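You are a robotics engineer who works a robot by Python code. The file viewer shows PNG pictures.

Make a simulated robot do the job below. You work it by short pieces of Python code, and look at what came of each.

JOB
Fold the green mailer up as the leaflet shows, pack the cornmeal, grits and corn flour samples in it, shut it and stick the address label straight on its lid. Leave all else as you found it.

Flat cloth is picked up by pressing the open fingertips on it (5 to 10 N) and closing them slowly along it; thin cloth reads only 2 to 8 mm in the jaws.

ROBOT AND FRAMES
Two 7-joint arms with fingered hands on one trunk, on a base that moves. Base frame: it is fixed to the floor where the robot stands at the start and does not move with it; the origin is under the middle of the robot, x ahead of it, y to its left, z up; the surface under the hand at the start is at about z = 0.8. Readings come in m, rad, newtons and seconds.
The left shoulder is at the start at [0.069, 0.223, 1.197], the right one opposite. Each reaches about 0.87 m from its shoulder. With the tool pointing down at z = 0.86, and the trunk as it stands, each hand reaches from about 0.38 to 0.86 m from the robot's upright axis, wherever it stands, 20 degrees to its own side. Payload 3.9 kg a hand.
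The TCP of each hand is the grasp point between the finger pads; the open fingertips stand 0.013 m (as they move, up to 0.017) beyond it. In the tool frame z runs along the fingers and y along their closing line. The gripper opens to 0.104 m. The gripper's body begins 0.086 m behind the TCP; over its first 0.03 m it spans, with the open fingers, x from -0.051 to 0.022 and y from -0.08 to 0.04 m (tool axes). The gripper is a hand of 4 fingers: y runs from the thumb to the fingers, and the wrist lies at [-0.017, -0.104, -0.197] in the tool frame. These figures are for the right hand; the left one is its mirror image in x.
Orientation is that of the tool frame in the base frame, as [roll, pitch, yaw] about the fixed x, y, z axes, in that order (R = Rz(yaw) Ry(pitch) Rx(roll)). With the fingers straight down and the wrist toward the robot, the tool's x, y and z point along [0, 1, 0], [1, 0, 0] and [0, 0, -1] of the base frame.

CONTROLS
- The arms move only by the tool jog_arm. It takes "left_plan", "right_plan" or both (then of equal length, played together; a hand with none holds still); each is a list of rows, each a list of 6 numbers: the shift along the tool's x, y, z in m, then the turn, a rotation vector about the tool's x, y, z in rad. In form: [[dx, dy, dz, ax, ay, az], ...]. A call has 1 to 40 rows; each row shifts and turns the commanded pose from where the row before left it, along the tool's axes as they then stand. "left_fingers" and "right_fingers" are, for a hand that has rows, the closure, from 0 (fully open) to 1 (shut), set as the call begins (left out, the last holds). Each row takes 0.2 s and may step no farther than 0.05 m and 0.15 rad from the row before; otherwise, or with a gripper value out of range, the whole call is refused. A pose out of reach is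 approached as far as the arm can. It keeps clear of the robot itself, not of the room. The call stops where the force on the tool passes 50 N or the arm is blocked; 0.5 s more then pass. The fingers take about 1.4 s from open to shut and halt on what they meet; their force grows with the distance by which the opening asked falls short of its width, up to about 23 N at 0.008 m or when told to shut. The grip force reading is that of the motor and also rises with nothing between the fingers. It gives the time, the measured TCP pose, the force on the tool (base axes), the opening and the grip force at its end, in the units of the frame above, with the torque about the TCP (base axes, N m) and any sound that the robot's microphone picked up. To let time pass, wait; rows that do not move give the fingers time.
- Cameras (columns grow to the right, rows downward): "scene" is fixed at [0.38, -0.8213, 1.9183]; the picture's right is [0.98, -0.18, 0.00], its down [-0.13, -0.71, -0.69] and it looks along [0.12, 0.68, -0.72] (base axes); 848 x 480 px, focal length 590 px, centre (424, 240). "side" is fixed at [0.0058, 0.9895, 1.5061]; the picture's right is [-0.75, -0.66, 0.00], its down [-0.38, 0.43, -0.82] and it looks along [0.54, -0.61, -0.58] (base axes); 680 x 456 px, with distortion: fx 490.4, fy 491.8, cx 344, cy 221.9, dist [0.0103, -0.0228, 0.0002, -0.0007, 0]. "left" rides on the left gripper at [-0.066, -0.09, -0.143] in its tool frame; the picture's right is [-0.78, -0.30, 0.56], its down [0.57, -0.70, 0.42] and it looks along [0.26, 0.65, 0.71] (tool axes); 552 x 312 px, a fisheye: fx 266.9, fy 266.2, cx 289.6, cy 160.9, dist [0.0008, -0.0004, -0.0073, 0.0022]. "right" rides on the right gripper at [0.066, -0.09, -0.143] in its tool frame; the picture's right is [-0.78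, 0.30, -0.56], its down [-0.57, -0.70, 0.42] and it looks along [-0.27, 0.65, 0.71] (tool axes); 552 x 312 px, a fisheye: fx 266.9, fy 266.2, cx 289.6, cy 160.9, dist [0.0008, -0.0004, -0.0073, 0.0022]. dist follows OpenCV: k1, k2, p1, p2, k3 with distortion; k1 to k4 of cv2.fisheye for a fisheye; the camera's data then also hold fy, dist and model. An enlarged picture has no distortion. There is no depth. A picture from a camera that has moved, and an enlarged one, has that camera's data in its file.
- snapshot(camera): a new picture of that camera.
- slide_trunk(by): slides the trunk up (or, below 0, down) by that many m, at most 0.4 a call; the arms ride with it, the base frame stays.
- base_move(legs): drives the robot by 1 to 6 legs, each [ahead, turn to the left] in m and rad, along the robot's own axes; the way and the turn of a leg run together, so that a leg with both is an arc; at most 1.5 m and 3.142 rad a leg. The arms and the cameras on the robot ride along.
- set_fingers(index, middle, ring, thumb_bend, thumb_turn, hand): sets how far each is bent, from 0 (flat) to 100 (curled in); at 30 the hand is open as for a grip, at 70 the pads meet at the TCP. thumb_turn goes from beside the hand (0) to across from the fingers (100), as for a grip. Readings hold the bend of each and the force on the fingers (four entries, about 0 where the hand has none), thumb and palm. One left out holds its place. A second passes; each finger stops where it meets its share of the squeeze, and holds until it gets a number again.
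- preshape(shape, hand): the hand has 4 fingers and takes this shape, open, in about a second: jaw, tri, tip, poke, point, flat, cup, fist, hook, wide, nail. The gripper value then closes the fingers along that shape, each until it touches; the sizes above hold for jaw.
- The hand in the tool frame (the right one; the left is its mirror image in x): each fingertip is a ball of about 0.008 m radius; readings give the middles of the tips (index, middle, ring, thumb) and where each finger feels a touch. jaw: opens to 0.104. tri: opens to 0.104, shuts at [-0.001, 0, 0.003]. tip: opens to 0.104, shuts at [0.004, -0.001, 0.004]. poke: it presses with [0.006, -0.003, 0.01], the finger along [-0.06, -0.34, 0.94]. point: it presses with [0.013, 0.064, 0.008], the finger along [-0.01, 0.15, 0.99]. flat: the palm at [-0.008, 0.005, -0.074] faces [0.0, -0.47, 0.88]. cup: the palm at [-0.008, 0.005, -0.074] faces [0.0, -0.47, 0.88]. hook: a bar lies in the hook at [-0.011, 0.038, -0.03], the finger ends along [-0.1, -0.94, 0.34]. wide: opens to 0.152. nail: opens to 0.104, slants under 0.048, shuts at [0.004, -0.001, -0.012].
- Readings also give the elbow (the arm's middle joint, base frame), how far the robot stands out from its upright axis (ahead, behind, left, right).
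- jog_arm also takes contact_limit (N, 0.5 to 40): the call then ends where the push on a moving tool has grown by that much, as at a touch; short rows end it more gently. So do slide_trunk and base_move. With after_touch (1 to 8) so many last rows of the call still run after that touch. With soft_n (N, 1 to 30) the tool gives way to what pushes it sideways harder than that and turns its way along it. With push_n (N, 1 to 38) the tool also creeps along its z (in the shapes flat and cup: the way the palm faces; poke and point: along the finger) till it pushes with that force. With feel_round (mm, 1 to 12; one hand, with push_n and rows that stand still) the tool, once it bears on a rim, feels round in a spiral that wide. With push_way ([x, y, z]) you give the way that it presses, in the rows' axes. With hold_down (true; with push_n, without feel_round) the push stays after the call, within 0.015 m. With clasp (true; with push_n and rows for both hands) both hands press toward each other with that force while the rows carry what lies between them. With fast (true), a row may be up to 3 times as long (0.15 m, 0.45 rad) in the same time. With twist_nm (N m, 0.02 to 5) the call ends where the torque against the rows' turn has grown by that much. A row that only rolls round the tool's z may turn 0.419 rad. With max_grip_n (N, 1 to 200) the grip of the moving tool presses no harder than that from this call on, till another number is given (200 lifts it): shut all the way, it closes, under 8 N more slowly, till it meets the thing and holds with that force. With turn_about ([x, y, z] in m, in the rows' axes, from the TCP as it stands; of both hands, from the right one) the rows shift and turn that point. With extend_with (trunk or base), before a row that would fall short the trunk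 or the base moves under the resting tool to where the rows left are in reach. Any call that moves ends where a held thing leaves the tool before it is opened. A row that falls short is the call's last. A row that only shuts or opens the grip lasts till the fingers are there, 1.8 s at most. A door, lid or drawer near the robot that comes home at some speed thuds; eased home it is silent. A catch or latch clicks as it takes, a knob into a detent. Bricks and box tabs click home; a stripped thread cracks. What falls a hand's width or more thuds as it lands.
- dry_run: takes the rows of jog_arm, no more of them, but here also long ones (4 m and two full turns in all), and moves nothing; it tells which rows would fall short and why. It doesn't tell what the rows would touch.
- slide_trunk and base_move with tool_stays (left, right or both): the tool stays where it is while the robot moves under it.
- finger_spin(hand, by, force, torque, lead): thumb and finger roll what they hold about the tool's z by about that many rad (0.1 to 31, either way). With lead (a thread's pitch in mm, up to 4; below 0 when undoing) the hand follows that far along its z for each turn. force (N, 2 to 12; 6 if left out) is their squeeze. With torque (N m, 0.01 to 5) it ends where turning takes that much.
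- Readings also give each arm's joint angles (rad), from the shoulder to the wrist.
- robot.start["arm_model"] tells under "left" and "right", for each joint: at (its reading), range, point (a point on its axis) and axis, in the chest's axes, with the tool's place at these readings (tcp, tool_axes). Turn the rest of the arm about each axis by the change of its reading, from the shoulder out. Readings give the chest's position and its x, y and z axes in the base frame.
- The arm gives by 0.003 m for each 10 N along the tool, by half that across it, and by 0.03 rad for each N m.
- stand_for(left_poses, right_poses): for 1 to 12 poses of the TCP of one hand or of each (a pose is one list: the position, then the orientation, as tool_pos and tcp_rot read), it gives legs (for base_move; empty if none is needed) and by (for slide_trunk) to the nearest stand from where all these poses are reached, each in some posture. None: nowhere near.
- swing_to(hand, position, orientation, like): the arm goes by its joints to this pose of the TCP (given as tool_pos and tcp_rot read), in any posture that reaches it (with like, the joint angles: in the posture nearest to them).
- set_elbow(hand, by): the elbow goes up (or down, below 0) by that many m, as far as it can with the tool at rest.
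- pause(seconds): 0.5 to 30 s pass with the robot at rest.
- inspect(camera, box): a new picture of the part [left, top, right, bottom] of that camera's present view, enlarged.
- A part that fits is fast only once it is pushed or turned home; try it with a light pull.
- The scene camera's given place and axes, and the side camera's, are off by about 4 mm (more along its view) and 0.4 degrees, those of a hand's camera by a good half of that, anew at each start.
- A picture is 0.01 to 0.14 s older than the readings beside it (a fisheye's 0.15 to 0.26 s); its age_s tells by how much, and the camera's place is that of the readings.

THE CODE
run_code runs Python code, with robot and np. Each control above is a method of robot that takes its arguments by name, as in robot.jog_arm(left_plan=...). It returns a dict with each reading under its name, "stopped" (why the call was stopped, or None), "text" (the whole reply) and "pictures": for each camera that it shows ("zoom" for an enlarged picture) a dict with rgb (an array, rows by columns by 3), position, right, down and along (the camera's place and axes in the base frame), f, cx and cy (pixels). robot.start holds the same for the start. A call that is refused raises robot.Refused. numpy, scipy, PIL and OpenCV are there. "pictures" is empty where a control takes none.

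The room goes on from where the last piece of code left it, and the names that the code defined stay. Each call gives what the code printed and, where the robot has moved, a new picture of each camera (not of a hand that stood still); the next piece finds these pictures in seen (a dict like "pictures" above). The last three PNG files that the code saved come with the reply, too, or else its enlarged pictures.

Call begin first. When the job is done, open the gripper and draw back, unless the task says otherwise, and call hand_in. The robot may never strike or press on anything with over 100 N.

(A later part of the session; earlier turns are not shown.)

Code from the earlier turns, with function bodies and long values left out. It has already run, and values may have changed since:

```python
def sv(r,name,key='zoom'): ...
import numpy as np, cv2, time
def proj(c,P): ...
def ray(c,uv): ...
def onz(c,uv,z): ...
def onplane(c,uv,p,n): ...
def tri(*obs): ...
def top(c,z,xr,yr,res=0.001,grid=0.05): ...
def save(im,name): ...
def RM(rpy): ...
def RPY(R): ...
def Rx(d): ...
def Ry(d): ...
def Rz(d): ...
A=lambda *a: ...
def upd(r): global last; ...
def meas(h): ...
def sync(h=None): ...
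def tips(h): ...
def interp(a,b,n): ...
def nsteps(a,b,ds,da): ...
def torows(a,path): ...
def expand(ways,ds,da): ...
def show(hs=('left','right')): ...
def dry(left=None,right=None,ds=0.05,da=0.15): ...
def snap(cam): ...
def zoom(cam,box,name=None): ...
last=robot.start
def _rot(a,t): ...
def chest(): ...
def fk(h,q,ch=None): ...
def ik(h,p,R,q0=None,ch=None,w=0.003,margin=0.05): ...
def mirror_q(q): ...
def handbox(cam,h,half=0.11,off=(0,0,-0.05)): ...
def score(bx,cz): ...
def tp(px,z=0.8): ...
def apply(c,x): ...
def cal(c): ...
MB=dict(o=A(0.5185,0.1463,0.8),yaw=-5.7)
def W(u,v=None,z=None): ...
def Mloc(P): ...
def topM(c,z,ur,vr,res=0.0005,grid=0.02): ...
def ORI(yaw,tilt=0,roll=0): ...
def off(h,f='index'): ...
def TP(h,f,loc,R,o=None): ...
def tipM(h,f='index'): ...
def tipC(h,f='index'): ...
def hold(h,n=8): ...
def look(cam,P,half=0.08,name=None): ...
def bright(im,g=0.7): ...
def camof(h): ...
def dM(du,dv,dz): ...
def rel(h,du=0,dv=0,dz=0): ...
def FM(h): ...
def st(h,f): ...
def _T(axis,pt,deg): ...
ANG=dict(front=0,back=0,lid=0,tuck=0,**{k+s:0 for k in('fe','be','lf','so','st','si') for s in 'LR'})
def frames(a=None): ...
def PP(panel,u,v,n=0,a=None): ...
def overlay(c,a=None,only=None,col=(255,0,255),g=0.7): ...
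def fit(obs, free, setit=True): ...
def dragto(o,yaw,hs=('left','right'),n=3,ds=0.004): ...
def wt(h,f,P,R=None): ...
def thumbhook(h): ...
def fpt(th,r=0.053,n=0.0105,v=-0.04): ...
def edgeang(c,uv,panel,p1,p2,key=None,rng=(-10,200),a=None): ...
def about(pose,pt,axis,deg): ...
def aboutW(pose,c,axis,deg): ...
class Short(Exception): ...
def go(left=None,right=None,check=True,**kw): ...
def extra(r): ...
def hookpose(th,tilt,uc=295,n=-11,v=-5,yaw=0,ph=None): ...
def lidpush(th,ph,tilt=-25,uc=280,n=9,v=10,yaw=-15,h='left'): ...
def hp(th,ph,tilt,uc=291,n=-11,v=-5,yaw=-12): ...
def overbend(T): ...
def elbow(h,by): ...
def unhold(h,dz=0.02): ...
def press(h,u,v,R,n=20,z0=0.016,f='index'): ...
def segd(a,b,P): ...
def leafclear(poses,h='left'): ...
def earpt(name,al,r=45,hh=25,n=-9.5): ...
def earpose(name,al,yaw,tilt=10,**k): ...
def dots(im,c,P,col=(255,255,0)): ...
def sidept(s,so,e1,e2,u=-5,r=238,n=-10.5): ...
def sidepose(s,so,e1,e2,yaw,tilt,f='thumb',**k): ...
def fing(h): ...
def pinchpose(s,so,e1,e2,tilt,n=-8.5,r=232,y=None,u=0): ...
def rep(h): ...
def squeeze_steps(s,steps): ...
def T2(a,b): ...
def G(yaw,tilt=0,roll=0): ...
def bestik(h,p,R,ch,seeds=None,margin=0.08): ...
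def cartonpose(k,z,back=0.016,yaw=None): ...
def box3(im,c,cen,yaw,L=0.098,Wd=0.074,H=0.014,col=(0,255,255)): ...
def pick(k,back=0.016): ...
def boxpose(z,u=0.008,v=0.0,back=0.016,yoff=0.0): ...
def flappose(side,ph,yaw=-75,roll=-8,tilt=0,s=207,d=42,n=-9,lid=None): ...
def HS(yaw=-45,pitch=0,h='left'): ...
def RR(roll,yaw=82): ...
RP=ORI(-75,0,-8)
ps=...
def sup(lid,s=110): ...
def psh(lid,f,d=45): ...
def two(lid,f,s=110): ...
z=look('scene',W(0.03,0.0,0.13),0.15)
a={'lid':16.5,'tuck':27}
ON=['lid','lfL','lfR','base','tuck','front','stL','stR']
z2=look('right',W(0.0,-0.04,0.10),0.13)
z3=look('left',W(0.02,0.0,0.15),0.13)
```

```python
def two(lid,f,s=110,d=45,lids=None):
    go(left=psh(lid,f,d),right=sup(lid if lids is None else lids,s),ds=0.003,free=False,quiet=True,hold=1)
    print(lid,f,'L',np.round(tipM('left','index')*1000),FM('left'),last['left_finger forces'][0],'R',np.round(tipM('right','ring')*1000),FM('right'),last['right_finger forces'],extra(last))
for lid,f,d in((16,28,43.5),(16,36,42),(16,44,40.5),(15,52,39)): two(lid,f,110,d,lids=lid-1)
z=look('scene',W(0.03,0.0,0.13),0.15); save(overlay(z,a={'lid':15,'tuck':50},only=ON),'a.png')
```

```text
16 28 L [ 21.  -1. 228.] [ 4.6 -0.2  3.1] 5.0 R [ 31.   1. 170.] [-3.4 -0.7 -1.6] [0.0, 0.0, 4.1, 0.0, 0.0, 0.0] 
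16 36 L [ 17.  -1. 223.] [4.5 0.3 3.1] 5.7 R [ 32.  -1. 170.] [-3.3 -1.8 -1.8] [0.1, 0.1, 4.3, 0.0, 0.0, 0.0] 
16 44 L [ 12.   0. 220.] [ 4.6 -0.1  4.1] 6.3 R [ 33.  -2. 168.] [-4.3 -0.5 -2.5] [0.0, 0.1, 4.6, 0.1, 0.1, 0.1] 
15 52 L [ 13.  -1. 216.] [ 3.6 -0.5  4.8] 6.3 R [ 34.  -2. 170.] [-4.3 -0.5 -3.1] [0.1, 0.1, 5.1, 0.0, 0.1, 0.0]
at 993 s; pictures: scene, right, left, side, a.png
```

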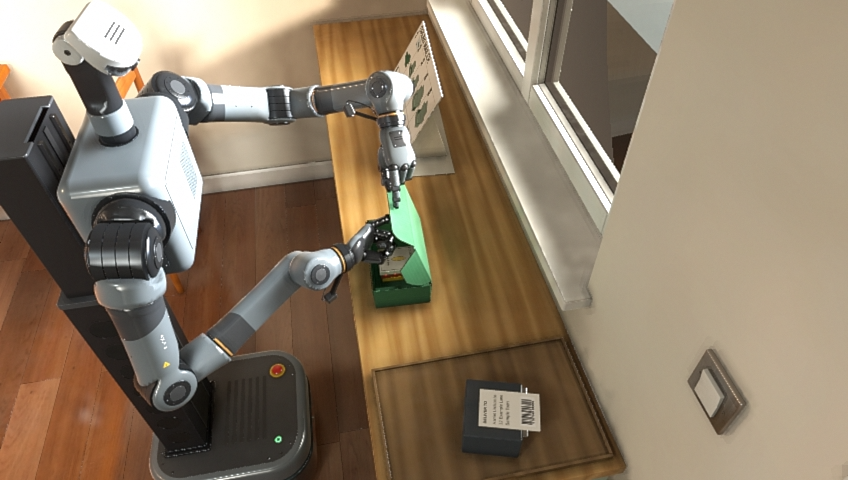

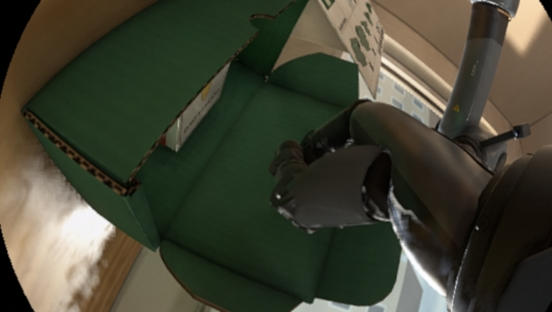

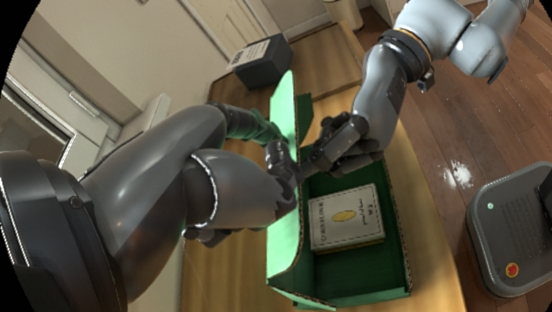

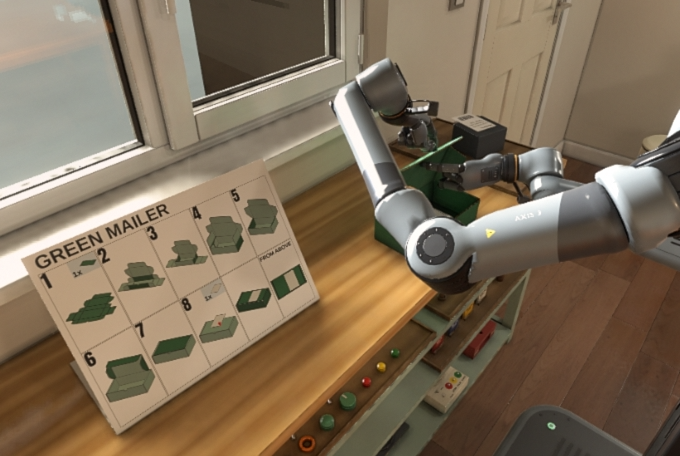

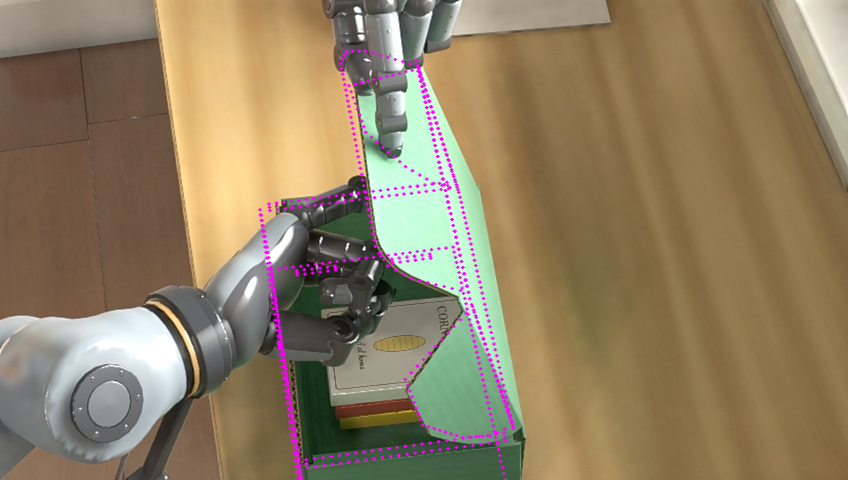

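```python
MB['o']=A(0.4885,0.139,0.8); MB['yaw']=-3.5
a={'lid':18,'tuck':45}
save(overlay(z,a=a,only=ON),'a.png')
z3=look('side',W(0.02,0.0,0.11),0.15); save(overlay(z3,a=a,only=ON),'c.png')
print(tipM('left','index'),PP('tuck',291,0,-9.5,a=a),tipM('right','ring'),PP('lid',237.5,0,10.5,a=a))
```

```text
[ 0.0066 -0.0006  0.2161] [0.0064 0.     0.2126] [ 0.0277 -0.0013  0.1699] [0.029  0.     0.1681]
at 993 s; pictures: a.png, c.png
```

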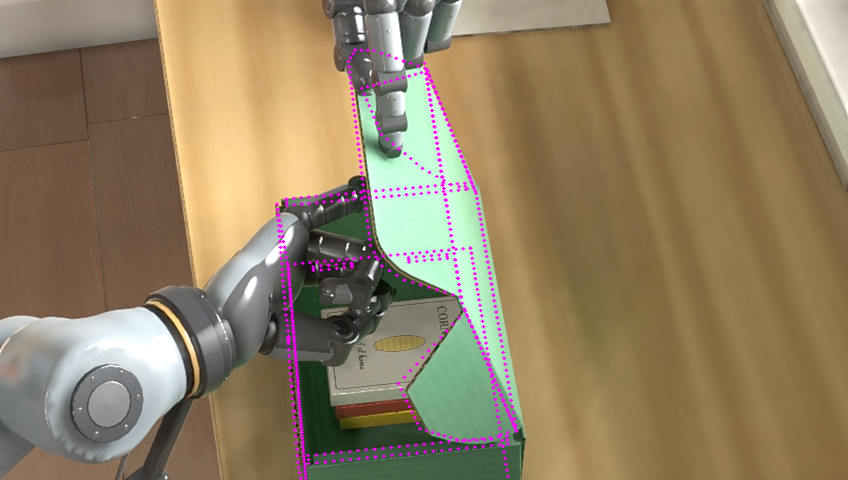

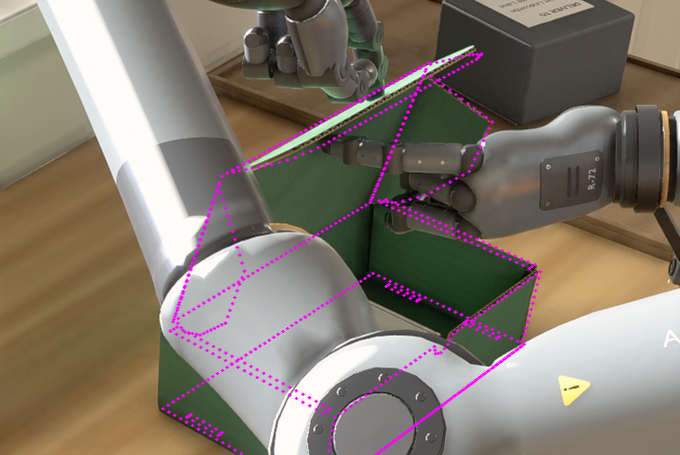

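```python
for lid,f,s,d in((17.5,52,107,39.5),(17,60,104,39),(15.5,68,101,38.5)): two(lid,f,s,d,lids=lid)
z=look('scene',W(0.03,0.0,0.13),0.15); save(overlay(z,a={'lid':16,'tuck':64},only=ON),'a.png')
z3=look('side',W(0.02,0.0,0.13),0.13); save(overlay(z3,a={'lid':16,'tuck':64},only=ON),'c.png')
```

```text
17.5 52 L [  5.  -0. 214.] [ 1.5 -0.9  5.7] 5.6 R [ 28.   3. 167.] [-1.6 -0.8 -0.8] [0.0, 0.1, 2.7, 0.0, 0.0, 0.0] 
17 60 L [  2.   1. 209.] [3.6 0.2 4.2] 5.1 R [ 30.  -3. 163.] [-3.9  1.5 -0.6] [0.0, 0.1, 3.6, 0.0, 0.0, 0.0] 
15.5 68 L [  3.   0. 207.] [ 1.4 -0.7  5.3] 5.5 R [ 33.   3. 163.] [-3.7  2.  -0.6] [0.0, 0.0, 3.5, 0.0, 0.0, 0.0]
at 996 s; pictures: scene, right, left, side, a.png, c.png
```

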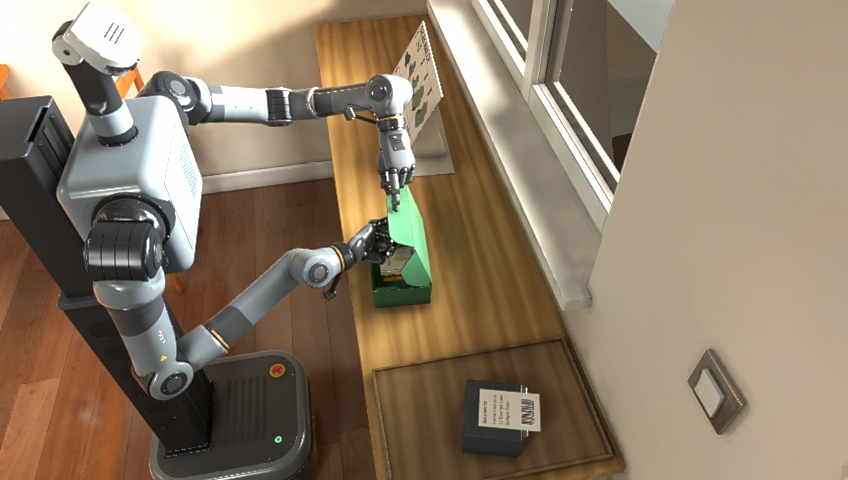

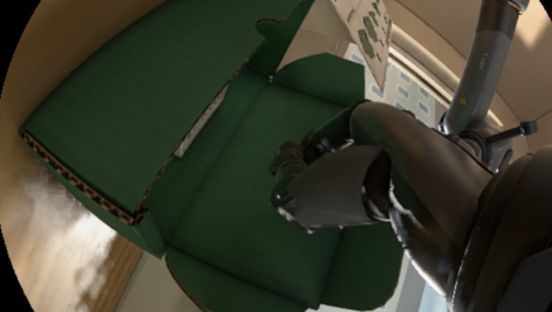

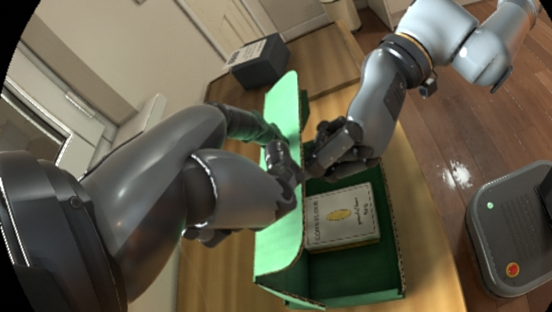

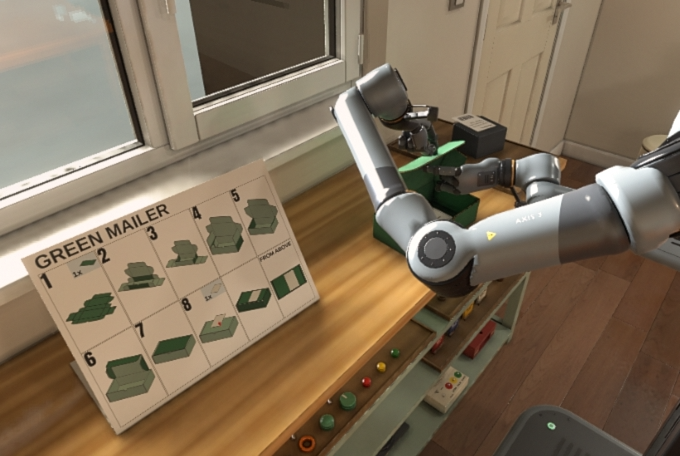

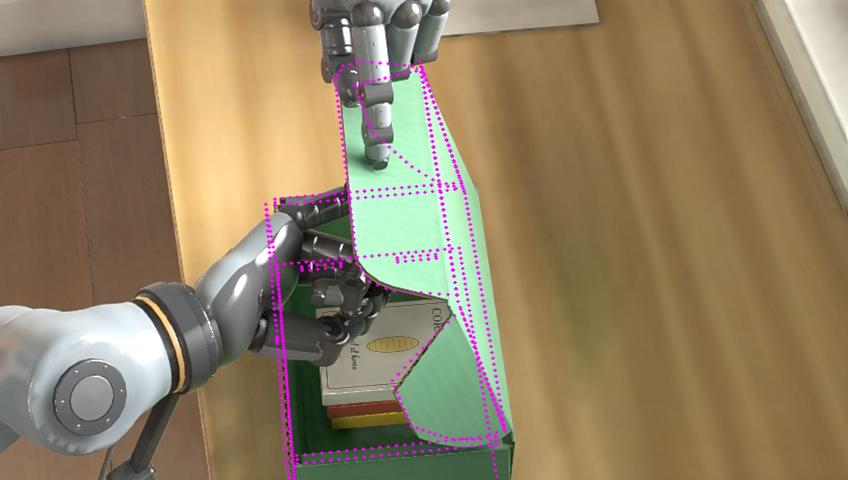

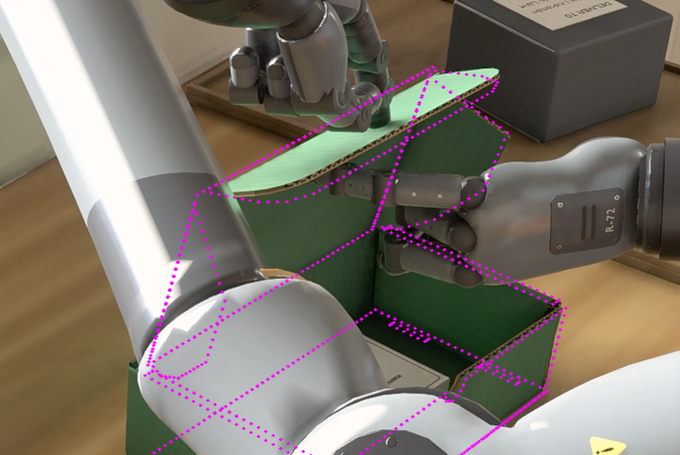

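```python
MB['o']=A(0.4915,0.138,0.8); MB['yaw']=-5
for lid,f,s,d in((16.5,70,100,39),(15,78,97,39),(13,86,94,39)): two(lid,f,s,d,lids=lid)
z=look('scene',W(0.03,0.0,0.13),0.15); save(overlay(z,a={'lid':14,'tuck':80},only=ON),'a.png')
z3=look('side',W(0.02,0.0,0.13),0.13); save(overlay(z3,a={'lid':14,'tuck':80},only=ON),'c.png')
```

```text
16.5 70 L [  0.  -1. 205.] [-0.3 -1.3  6.2] 5.7 R [ 31.   0. 161.] [-3.5  2.3 -0.6] [0.0, 0.0, 3.3, 0.0, 0.0, 0.1] 
15 78 L [  2.   0. 200.] [1.  0.4 4.9] 5.5 R [ 35.   3. 160.] [-3.3  1.2 -0.7] [0.0, 0.0, 3.2, 0.0, 0.0, 0.1] 
13 86 L [  6.  -2. 197.] [0.8 0.6 6. ] 5.8 R [ 40.  -1. 156.] [-4.   0.8  0.3] [0.0, 0.0, 3.5, 0.1, 0.0, 0.0]
at 1000 s; pictures: scene, right, left, side, a.png, c.png
```

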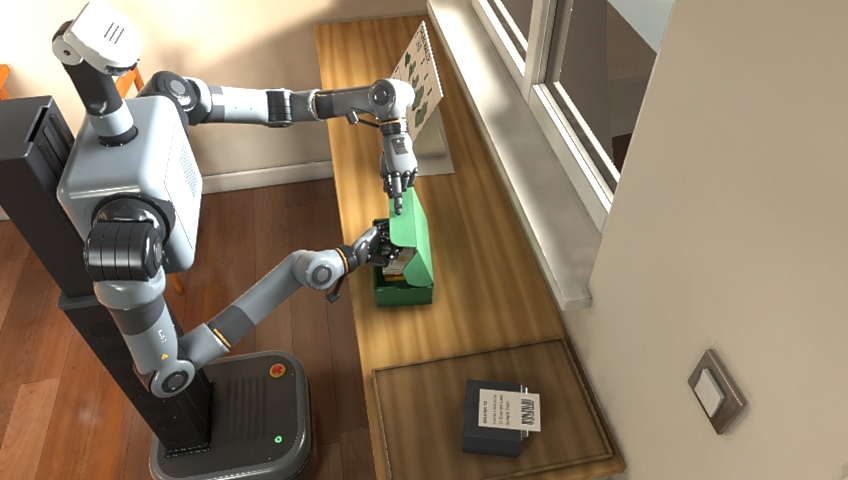

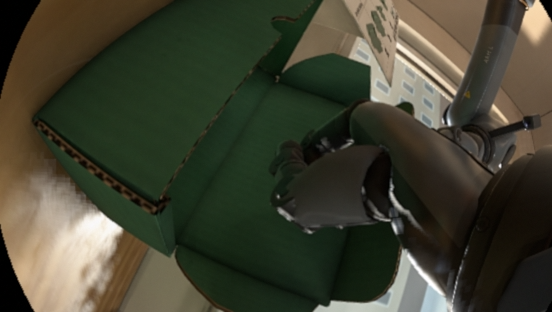

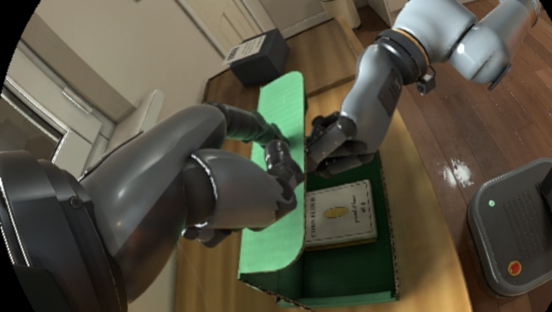

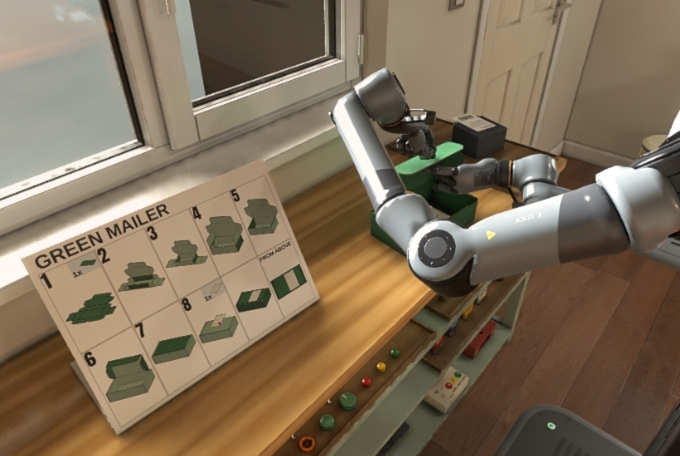

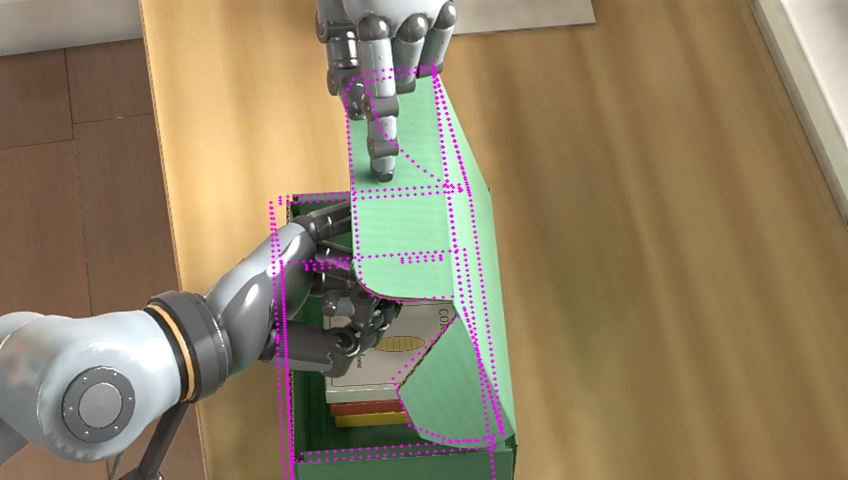

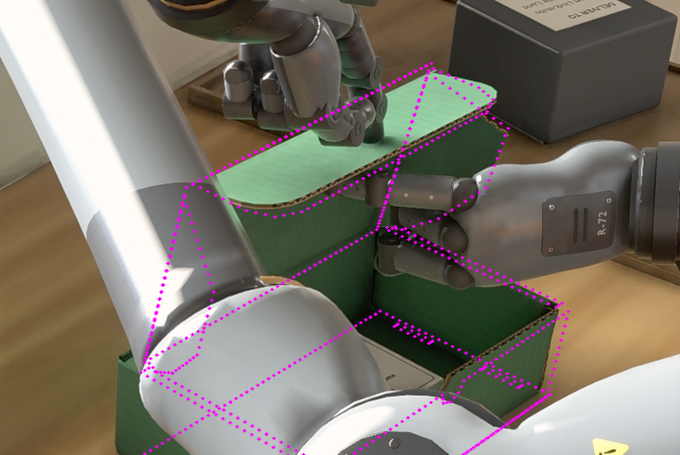

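```python
MB['o']=A(0.4985,0.138,0.8); MB['yaw']=-7
print(tipM('left','index'),PP('tuck',291,0,-9.5,a={'lid':17,'tuck':76}),tipM('right','ring'),PP('lid',221.5,0,10.5,a={'lid':17}))
for lid,f,s,d in((17.5,84,88,40),(18,92,83,40),(18,100,79,40)): two(lid,f,s,d,lids=lid)
z=look('scene',W(0.03,0.0,0.13),0.15); save(overlay(z,a={'lid':18,'tuck':94},only=ON),'a.png')
z3=look('side',W(0.02,0.0,0.13),0.13); save(overlay(z3,a={'lid':18,'tuck':94},only=ON),'c.png')
```

```text
[-0.0007 -0.0021  0.1965] [-0.0015  0.      0.1949] [ 0.0326 -0.0005  0.1565] [0.0347 0.     0.1533]
17.5 84 L [ -4.  -2. 194.] [-0.2 -1.   5. ] 5.3 R [ 33.   1. 149.] [-0.7 -0.9 -0.2] [0.1, 0.0, 0.4, 0.0, 0.0, 0.1] 
18 92 L [ -6.  -0. 187.] [-0.4  0.1  5.7] 6.2 R [ 33.   1. 142.] [-0.2  0.4  1.2] [0.1, 0.1, 0.3, 0.1, 0.0, 0.0] 
18 100 L [ -5.   0. 182.] [ 0.3 -0.3  5.5] 5.6 R [ 37.  -5. 138.] [-2.4 -1.2 -0.4] [0.1, 0.1, 3.6, 0.0, 0.0, 0.1]
at 1004 s; pictures: scene, right, left, side, a.png, c.png
```

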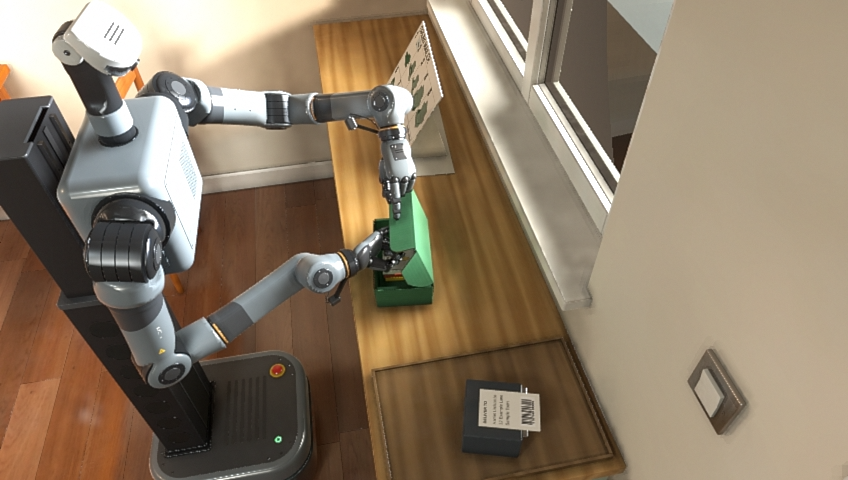

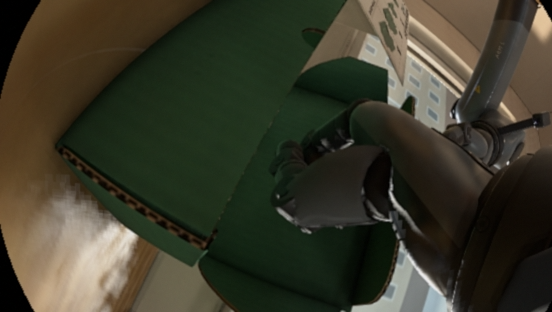

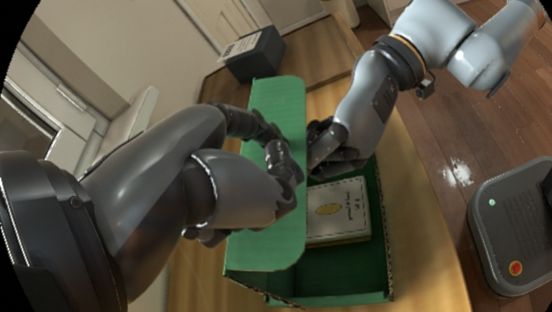

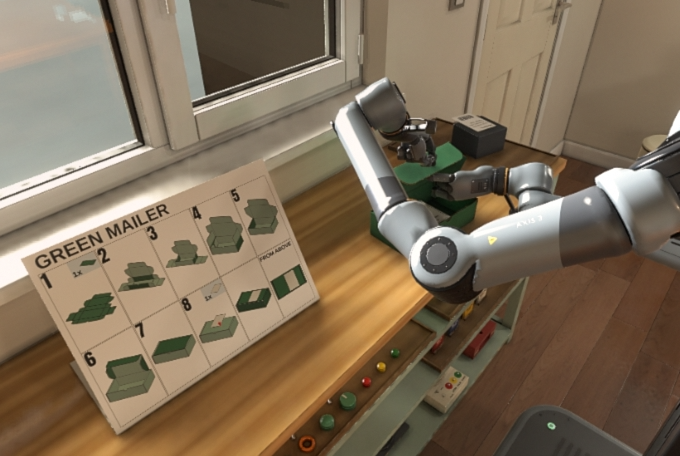

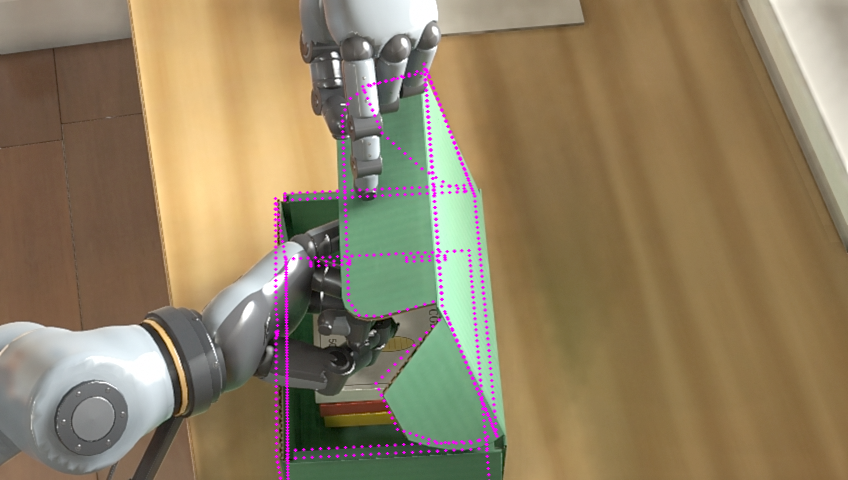

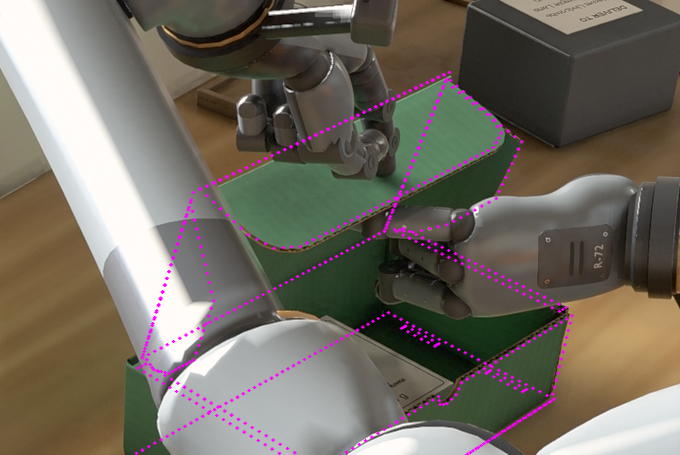

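```python
for lid,f in((16,88),(13,76),(10,64),(7,52)):
    go(left=psh(lid,f,40),ds=0.004,free=False,quiet=True,hold=1); print(lid,f,np.round(tipM('left','index')*1000),FM('left'),last['left_finger forces'][0])
go(left=TP('left','index',(0.03,0.03,0.29),RP),ds=0.015,quiet=True)
go(left=TP('left','index',(0.0,0.2,0.24),RP),right=TP('right','ring',(-0.04,0.0,0.15),RR(-80)),ds=0.015)
ANG['lid']=4; ANG['tuck']=55
z=look('scene',W(0.03,0.0,0.13),0.15); save(overlay(z,only=ON),'a.png')
z2=look('left',W(0.02,0.0,0.13),0.13); save(overlay(z2,only=ON),'b.png')
z3=look('side',W(0.02,0.0,0.13),0.15); save(overlay(z3,only=ON),'c.png')
```

```text
16 88 [ -1.  -0. 188.] [-0.3  0.2  2.5] 2.9
13 76 [  6.  -1. 199.] [-0.6 -0.1  1.3] 1.3
10 64 [ 19.  -1. 209.] [-0.3 -0.8  0.7] 0.4
7 52 [ 31.   1. 218.] [ 0.  -0.9  0.6] 0.0
  left p [0.5197 0.3987 1.04  ] err mm [-0.5 -0.5  0.9] 0.1deg F [0.1, 0.4, -1.2] ff [0.0, 0.0, 0.0, 0.0, 0.0, 0.0] gap 0.096
  right p [0.4357 0.0854 0.9169] err mm [-1.2 -1.2  0.8] 0.1deg F [-0.4, -0.2, 0.3] ff [0.1, 0.2, 0.0, 0.0, 0.0, 0.0] gap 0.0198
at 1014 s; pictures: scene, right, left, side, a.png, b.png, c.png
```

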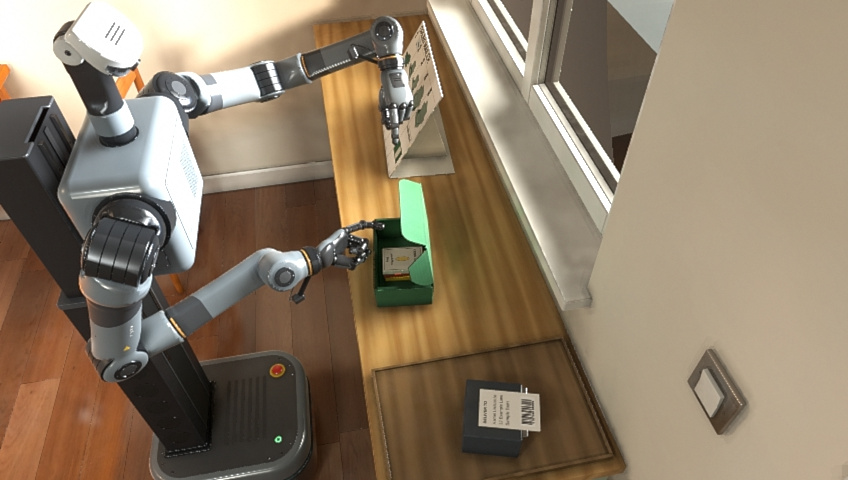

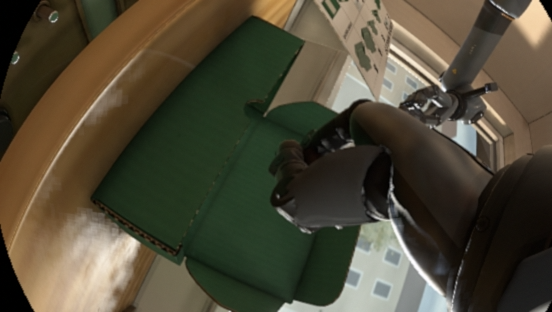

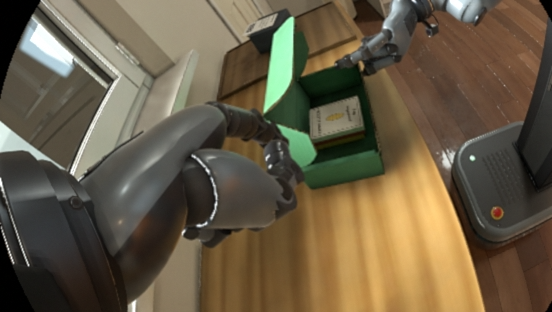

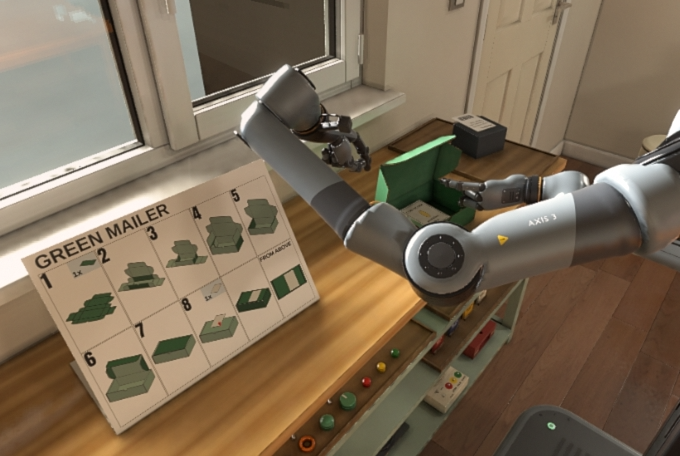

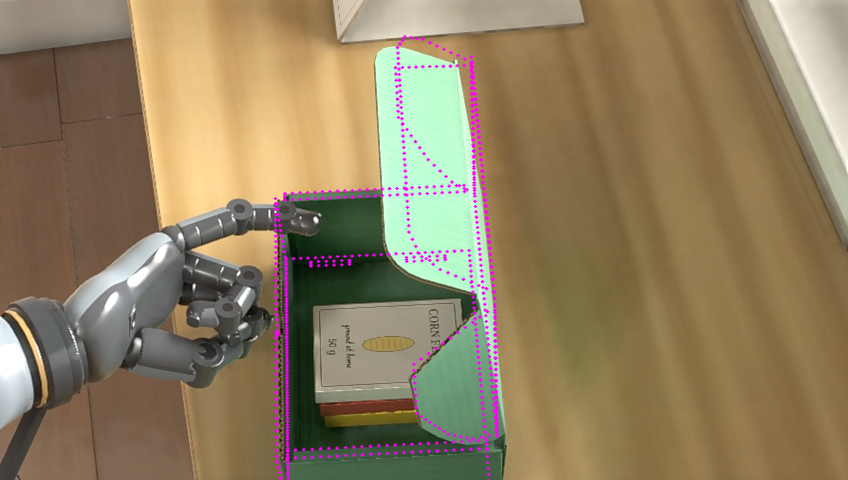

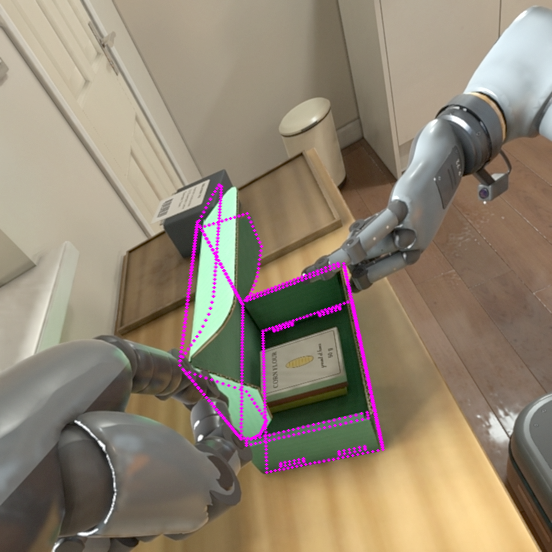

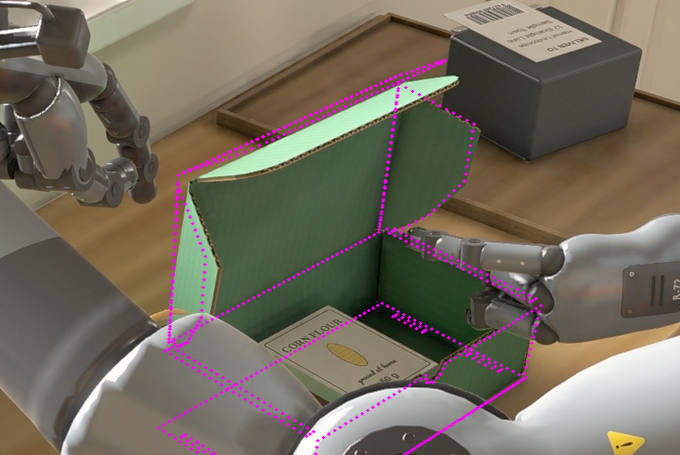

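```python
R0=G(82,0,-80)
wp=[(A(0.43,0.05,0.97),R0),(A(0.47,-0.10,1.0),R0),(A(0.56,-0.14,1.01),R0),(A(0.56,-0.13,1.02),G(82,0,-40)),(A(0.52,-0.14,1.0),G(75,0,0))]
go(right=wp,ds=0.02,da=0.1); print(last['right_joint angles'],last['right_elbow'])
upd(robot.preshape(shape='jaw',hand='right')); upd(robot.preshape(shape='jaw',hand='left')); upd(robot.pause(seconds=1.2))
Z1=look('right',W(0.02,-0.02,0.11),0.13,'a.png')
Z2=look('left',W(0.02,0.02,0.11),0.13,'b.png')
Z3=look('side',W(0.02,0.0,0.11),0.14,'c.png')
```

```text
right p [ 0.5193 -0.1416  0.9984] err mm [-0.7 -1.6 -1.6] 0.2deg F [-0.6, -0.3, 0.2] ff [0.1, 0.0, 0.0, 0.0, 0.1, 0.0] gap 0.0198
[0.963, 1.396, -0.86, 1.702, 2.075, -1.171, -0.885] [0.1671, -0.3401, 1.2104]
at 1027 s; pictures: scene, right, side, a.png, b.png, c.png
```

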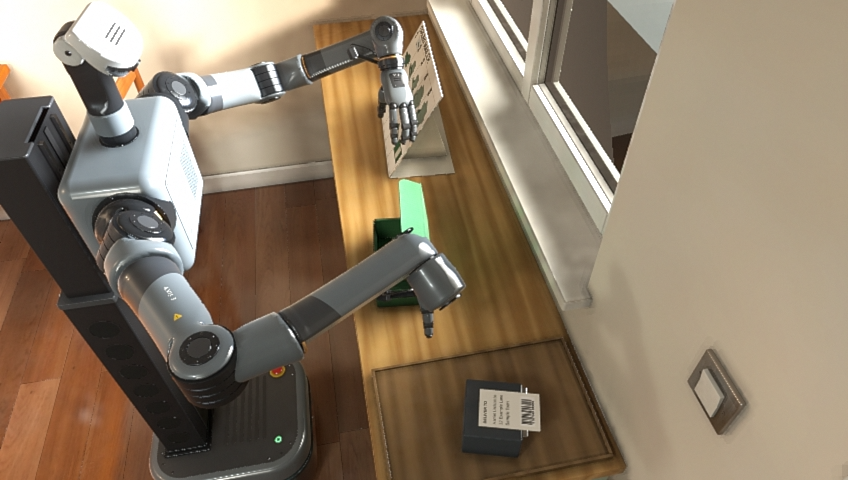

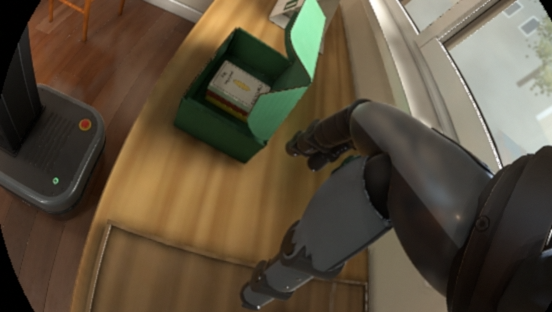

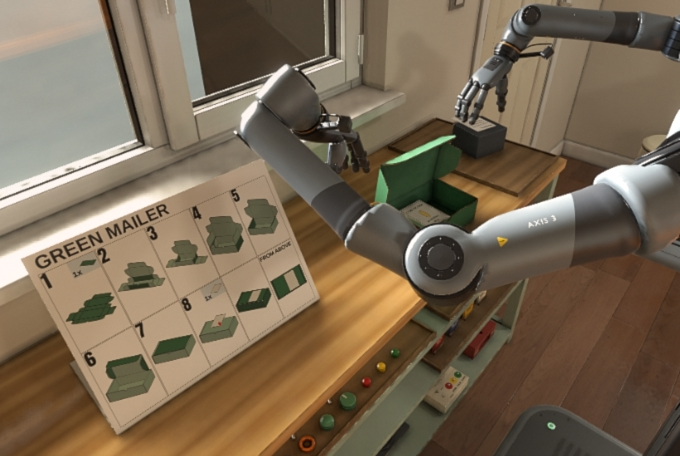

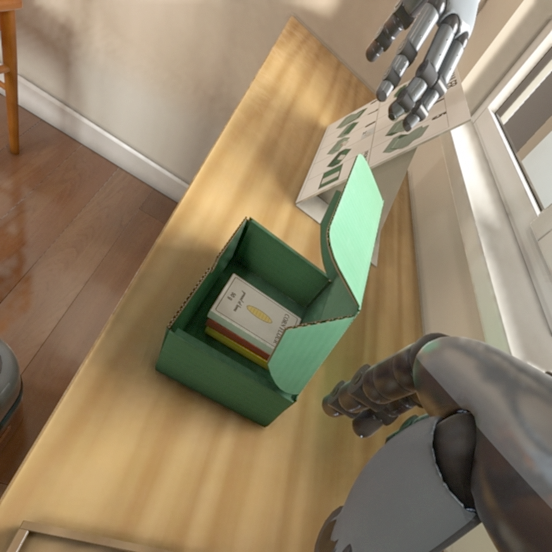

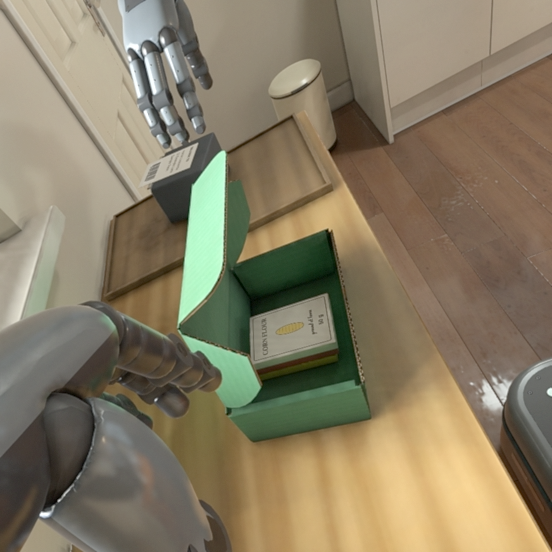

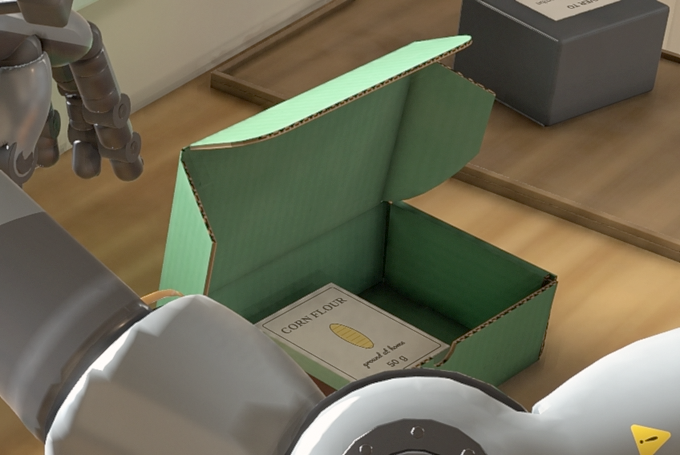

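```python
from scipy.optimize import least_squares
def fit2(obs,free):
    def get(k): return MB['o'][0]*1000 if k=='x' else MB['o'][1]*1000 if k=='y' else MB['yaw'] if k=='yaw' else ANG[k]
    def put(x):
        for k,v in zip(free,x):
            if k=='x': MB['o'][0]=v/1000
            elif k=='y': MB['o'][1]=v/1000
            elif k=='yaw': MB['yaw']=float(v)
            else: ANG[k]=float(v)
    def f(x):
        put(x); out=[]
        for c,uv,pn,u,v in obs:
            c=cal(c); P=W(PP(pn,u,v,0)); out.append(np.cross(P-c['position'],ray(c,uv))*1000)
        return np.concatenate(out)
    x0=np.array([get(k) for k in free],float)
    s=least_squares(lambda d:f(x0+d),np.zeros(len(x0))+1e-3,diff_step=None,x_scale=1.0); put(x0+s.x)
    print({k:round(get(k),1) for k in free},'res',np.round(np.linalg.norm(s.fun.reshape(-1,3),axis=1),1))
obs=[(Z1,(155,369),'base',-63,-116),(Z1,(265,427),'base',63,-116),(Z1,(285,331),'lfR',226,-159.5),(Z1,(268,366),'lfR',182,-159.5),(Z1,(355,317),'lid',245,-105.5),
(Z2,(371,418),'base',-63,116),(Z2,(252,442),'base',63,116),(Z2,(249,356),'lfL',226,159.5),(Z2,(262,384),'lfL',182,159.5),(Z2,(179,329),'lid',250,105.5),
(Z3,(495,94),'lfR',226,-159.5),(Z3,(215,241),'lfL',226,159.5),(Z3,(182,151),'lid',250,105.5),(Z3,(557,279),'front',-127,-113),(Z2,(329,230),'front',-127,-113),(Z1,(248,218),'front',-127,113)]
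fit2(obs,['x','y','yaw','back','lid','lfL','lfR','front'])
for tk in (62,):
    ANG['tuck']=tk
ON=['lid','lfL','lfR','base','tuck','front','stL','stR','back']
save(overlay(Z1,only=ON),'a.png');save(overlay(Z2,only=ON),'b.png');save(overlay(Z3,only=ON),'c.png')
print(PP('front',-127,0,0),PP('lid',127.5,0,0))
```

```text
{'x': np.float64(502.1), 'y': np.float64(136.9), 'yaw': -6.9, 'back': 85.4, 'lid': 12.6, 'lfL': 70.0, 'lfR': 55.7, 'front': 87.9} res [1.4 0.8 0.9 0.4 0.2 1.9 2.8 1.2 1.1 0.7 0.8 1.2 0.9 1.5 1.9 1.1]
[-0.0666  0.      0.0642] [0.0694 0.     0.0645]
at 1027 s; pictures: a.png, b.png, c.png
```

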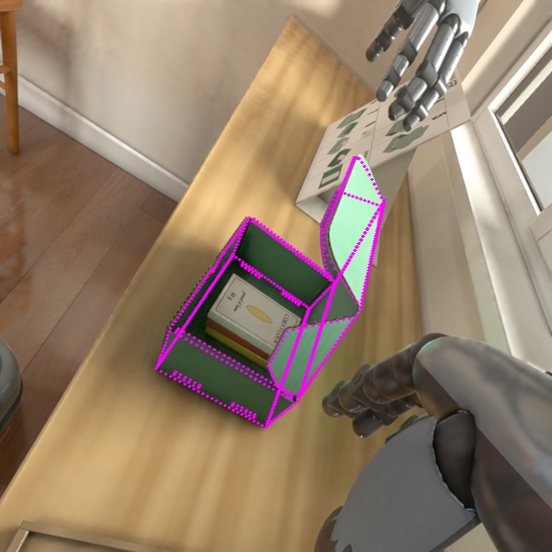

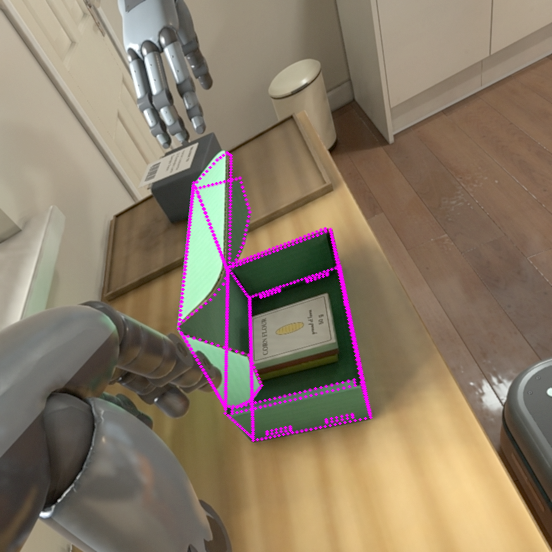

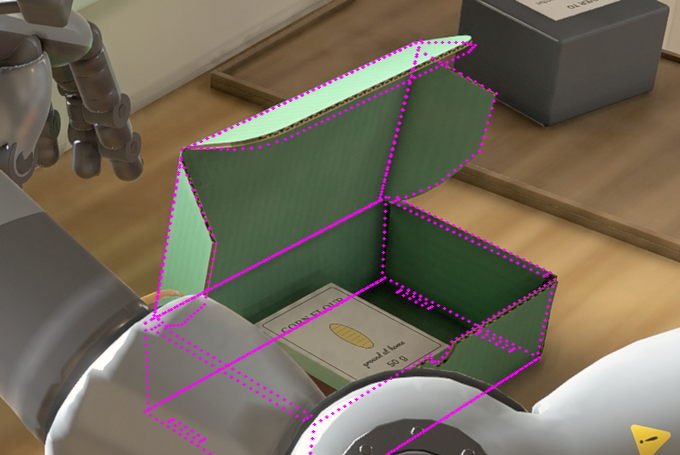

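```python
ANG['tuck']=57
go(left=(None,None),right=(None,None),lf=0.62,rf=0.62,hold=6,quiet=True); upd(robot.pause(seconds=0.6))
print(last['left_fingertips'],last['right_fingertips'])
OFF={h:(off(h,'thumb').copy(),off(h,'index').copy()) for h in('left','right')}
def LW(th,s,n,v): return W(PP('lid',127.5+s,v,n,a={'lid':th+90-ANG['back']}))
def frame2(a,b):
    a=a/np.linalg.norm(a); b=b-(b@a)*a; b/=np.linalg.norm(b); return np.column_stack([a,b,np.cross(a,b)])
def duo(h,th,dv=0,dn=0,ds=0,lean=38,st_=80,nt=35,vt=110,si=90,ni=-10):
    sg=1 if h=='left' else -1
    Tt,It=OFF[h]; D=np.linalg.norm(It-Tt)*1000
    vi=vt-np.sqrt(D**2-(si-st_)**2-(nt-ni)**2)
    T=LW(th,st_+ds,nt+dn,sg*(vt+dv)); I=LW(th,si+ds,ni+dn,sg*(vi+dv))
    sh=(LW(th,100,0,0)-LW(th,0,0,0))*10; vh=(LW(th,0,0,100)-LW(th,0,0,0))*10
    dz=-sh*np.cos(np.radians(lean))-sg*vh*np.sin(np.radians(lean))
    R=frame2(I-T,dz)@frame2(It-Tt,A(0,0,1)).T
    return (T-R@Tt,R)
def lidloc(P,th):
    O=LW(th,0,0,0); M=np.column_stack([(LW(th,100,0,0)-O)*10,(LW(th,0,100,0)-O)*10,(LW(th,0,0,100)-O)*10]); return (np.asarray(P)-O)@M*1000
for h in('right','left'):
    p,R=duo(h,8); sx=1 if h=='right' else -1
    print(h,'tips s,n,v',[np.round(lidloc(p+R@np.array(t),8)).tolist() for t in last[h+'_fingertips']])
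    print(' palm',[np.round(lidloc(p+R@A(sx*x,y,z),8)).tolist() for x,y,z in((0.025,0.005,-0.074),(0.025,-0.05,-0.086),(0.015,-0.03,-0.05),(0.066,-0.09,-0.143),(-0.017,-0.104,-0.197))])
    ps=[duo(h,8,dv=60,dn=-6,ds=30),duo(h,8,dv=45,dn=-4),duo(h,8),duo(h,25),duo(h,45)]
    print(dry(**{h:ps}).split('\n')[0])
    if h=='left': print(leafclear(ps))
```

```text
[[-0.0088, 0.0265, 0.0037], [0.0105, 0.0268, 0.0035], [0.0326, 0.0274, 0.0003], [0.0002, -0.0279, 0.0027]] [[0.0089, 0.027, 0.004], [-0.0105, 0.0276, 0.0039], [-0.0324, 0.0285, -0.0001], [-0.0001, -0.0284, 0.0027]]
right tips s,n,v [[90.0, -10.0, -78.0], [80.0, -19.0, -92.0], [72.0, -30.0, -109.0], [80.0, 35.0, -110.0]]
 palm [[162.0, 4.0, -117.0], [165.0, 51.0, -148.0], [132.0, 35.0, -127.0], [230.0, 96.0, -165.0], [230.0, 64.0, -260.0]]
every row is in reach
left tips s,n,v [[90.0, -10.0, 80.0], [80.0, -18.0, 94.0], [71.0, -28.0, 112.0], [80.0, 35.0, 110.0]]
 palm [[161.0, 5.0, 118.0], [165.0, 52.0, 148.0], [132.0, 35.0, 128.0], [231.0, 97.0, 165.0], [230.0, 67.0, 260.0]]
every row is in reach
[(np.float64(0.085), 0.0), (np.float64(0.079), 0.0), (np.float64(0.112), 0.0), (np.float64(0.132), 0.0), (np.float64(0.142), 0.0)]
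at 1033 s; pictures: scene, right, left, side
```

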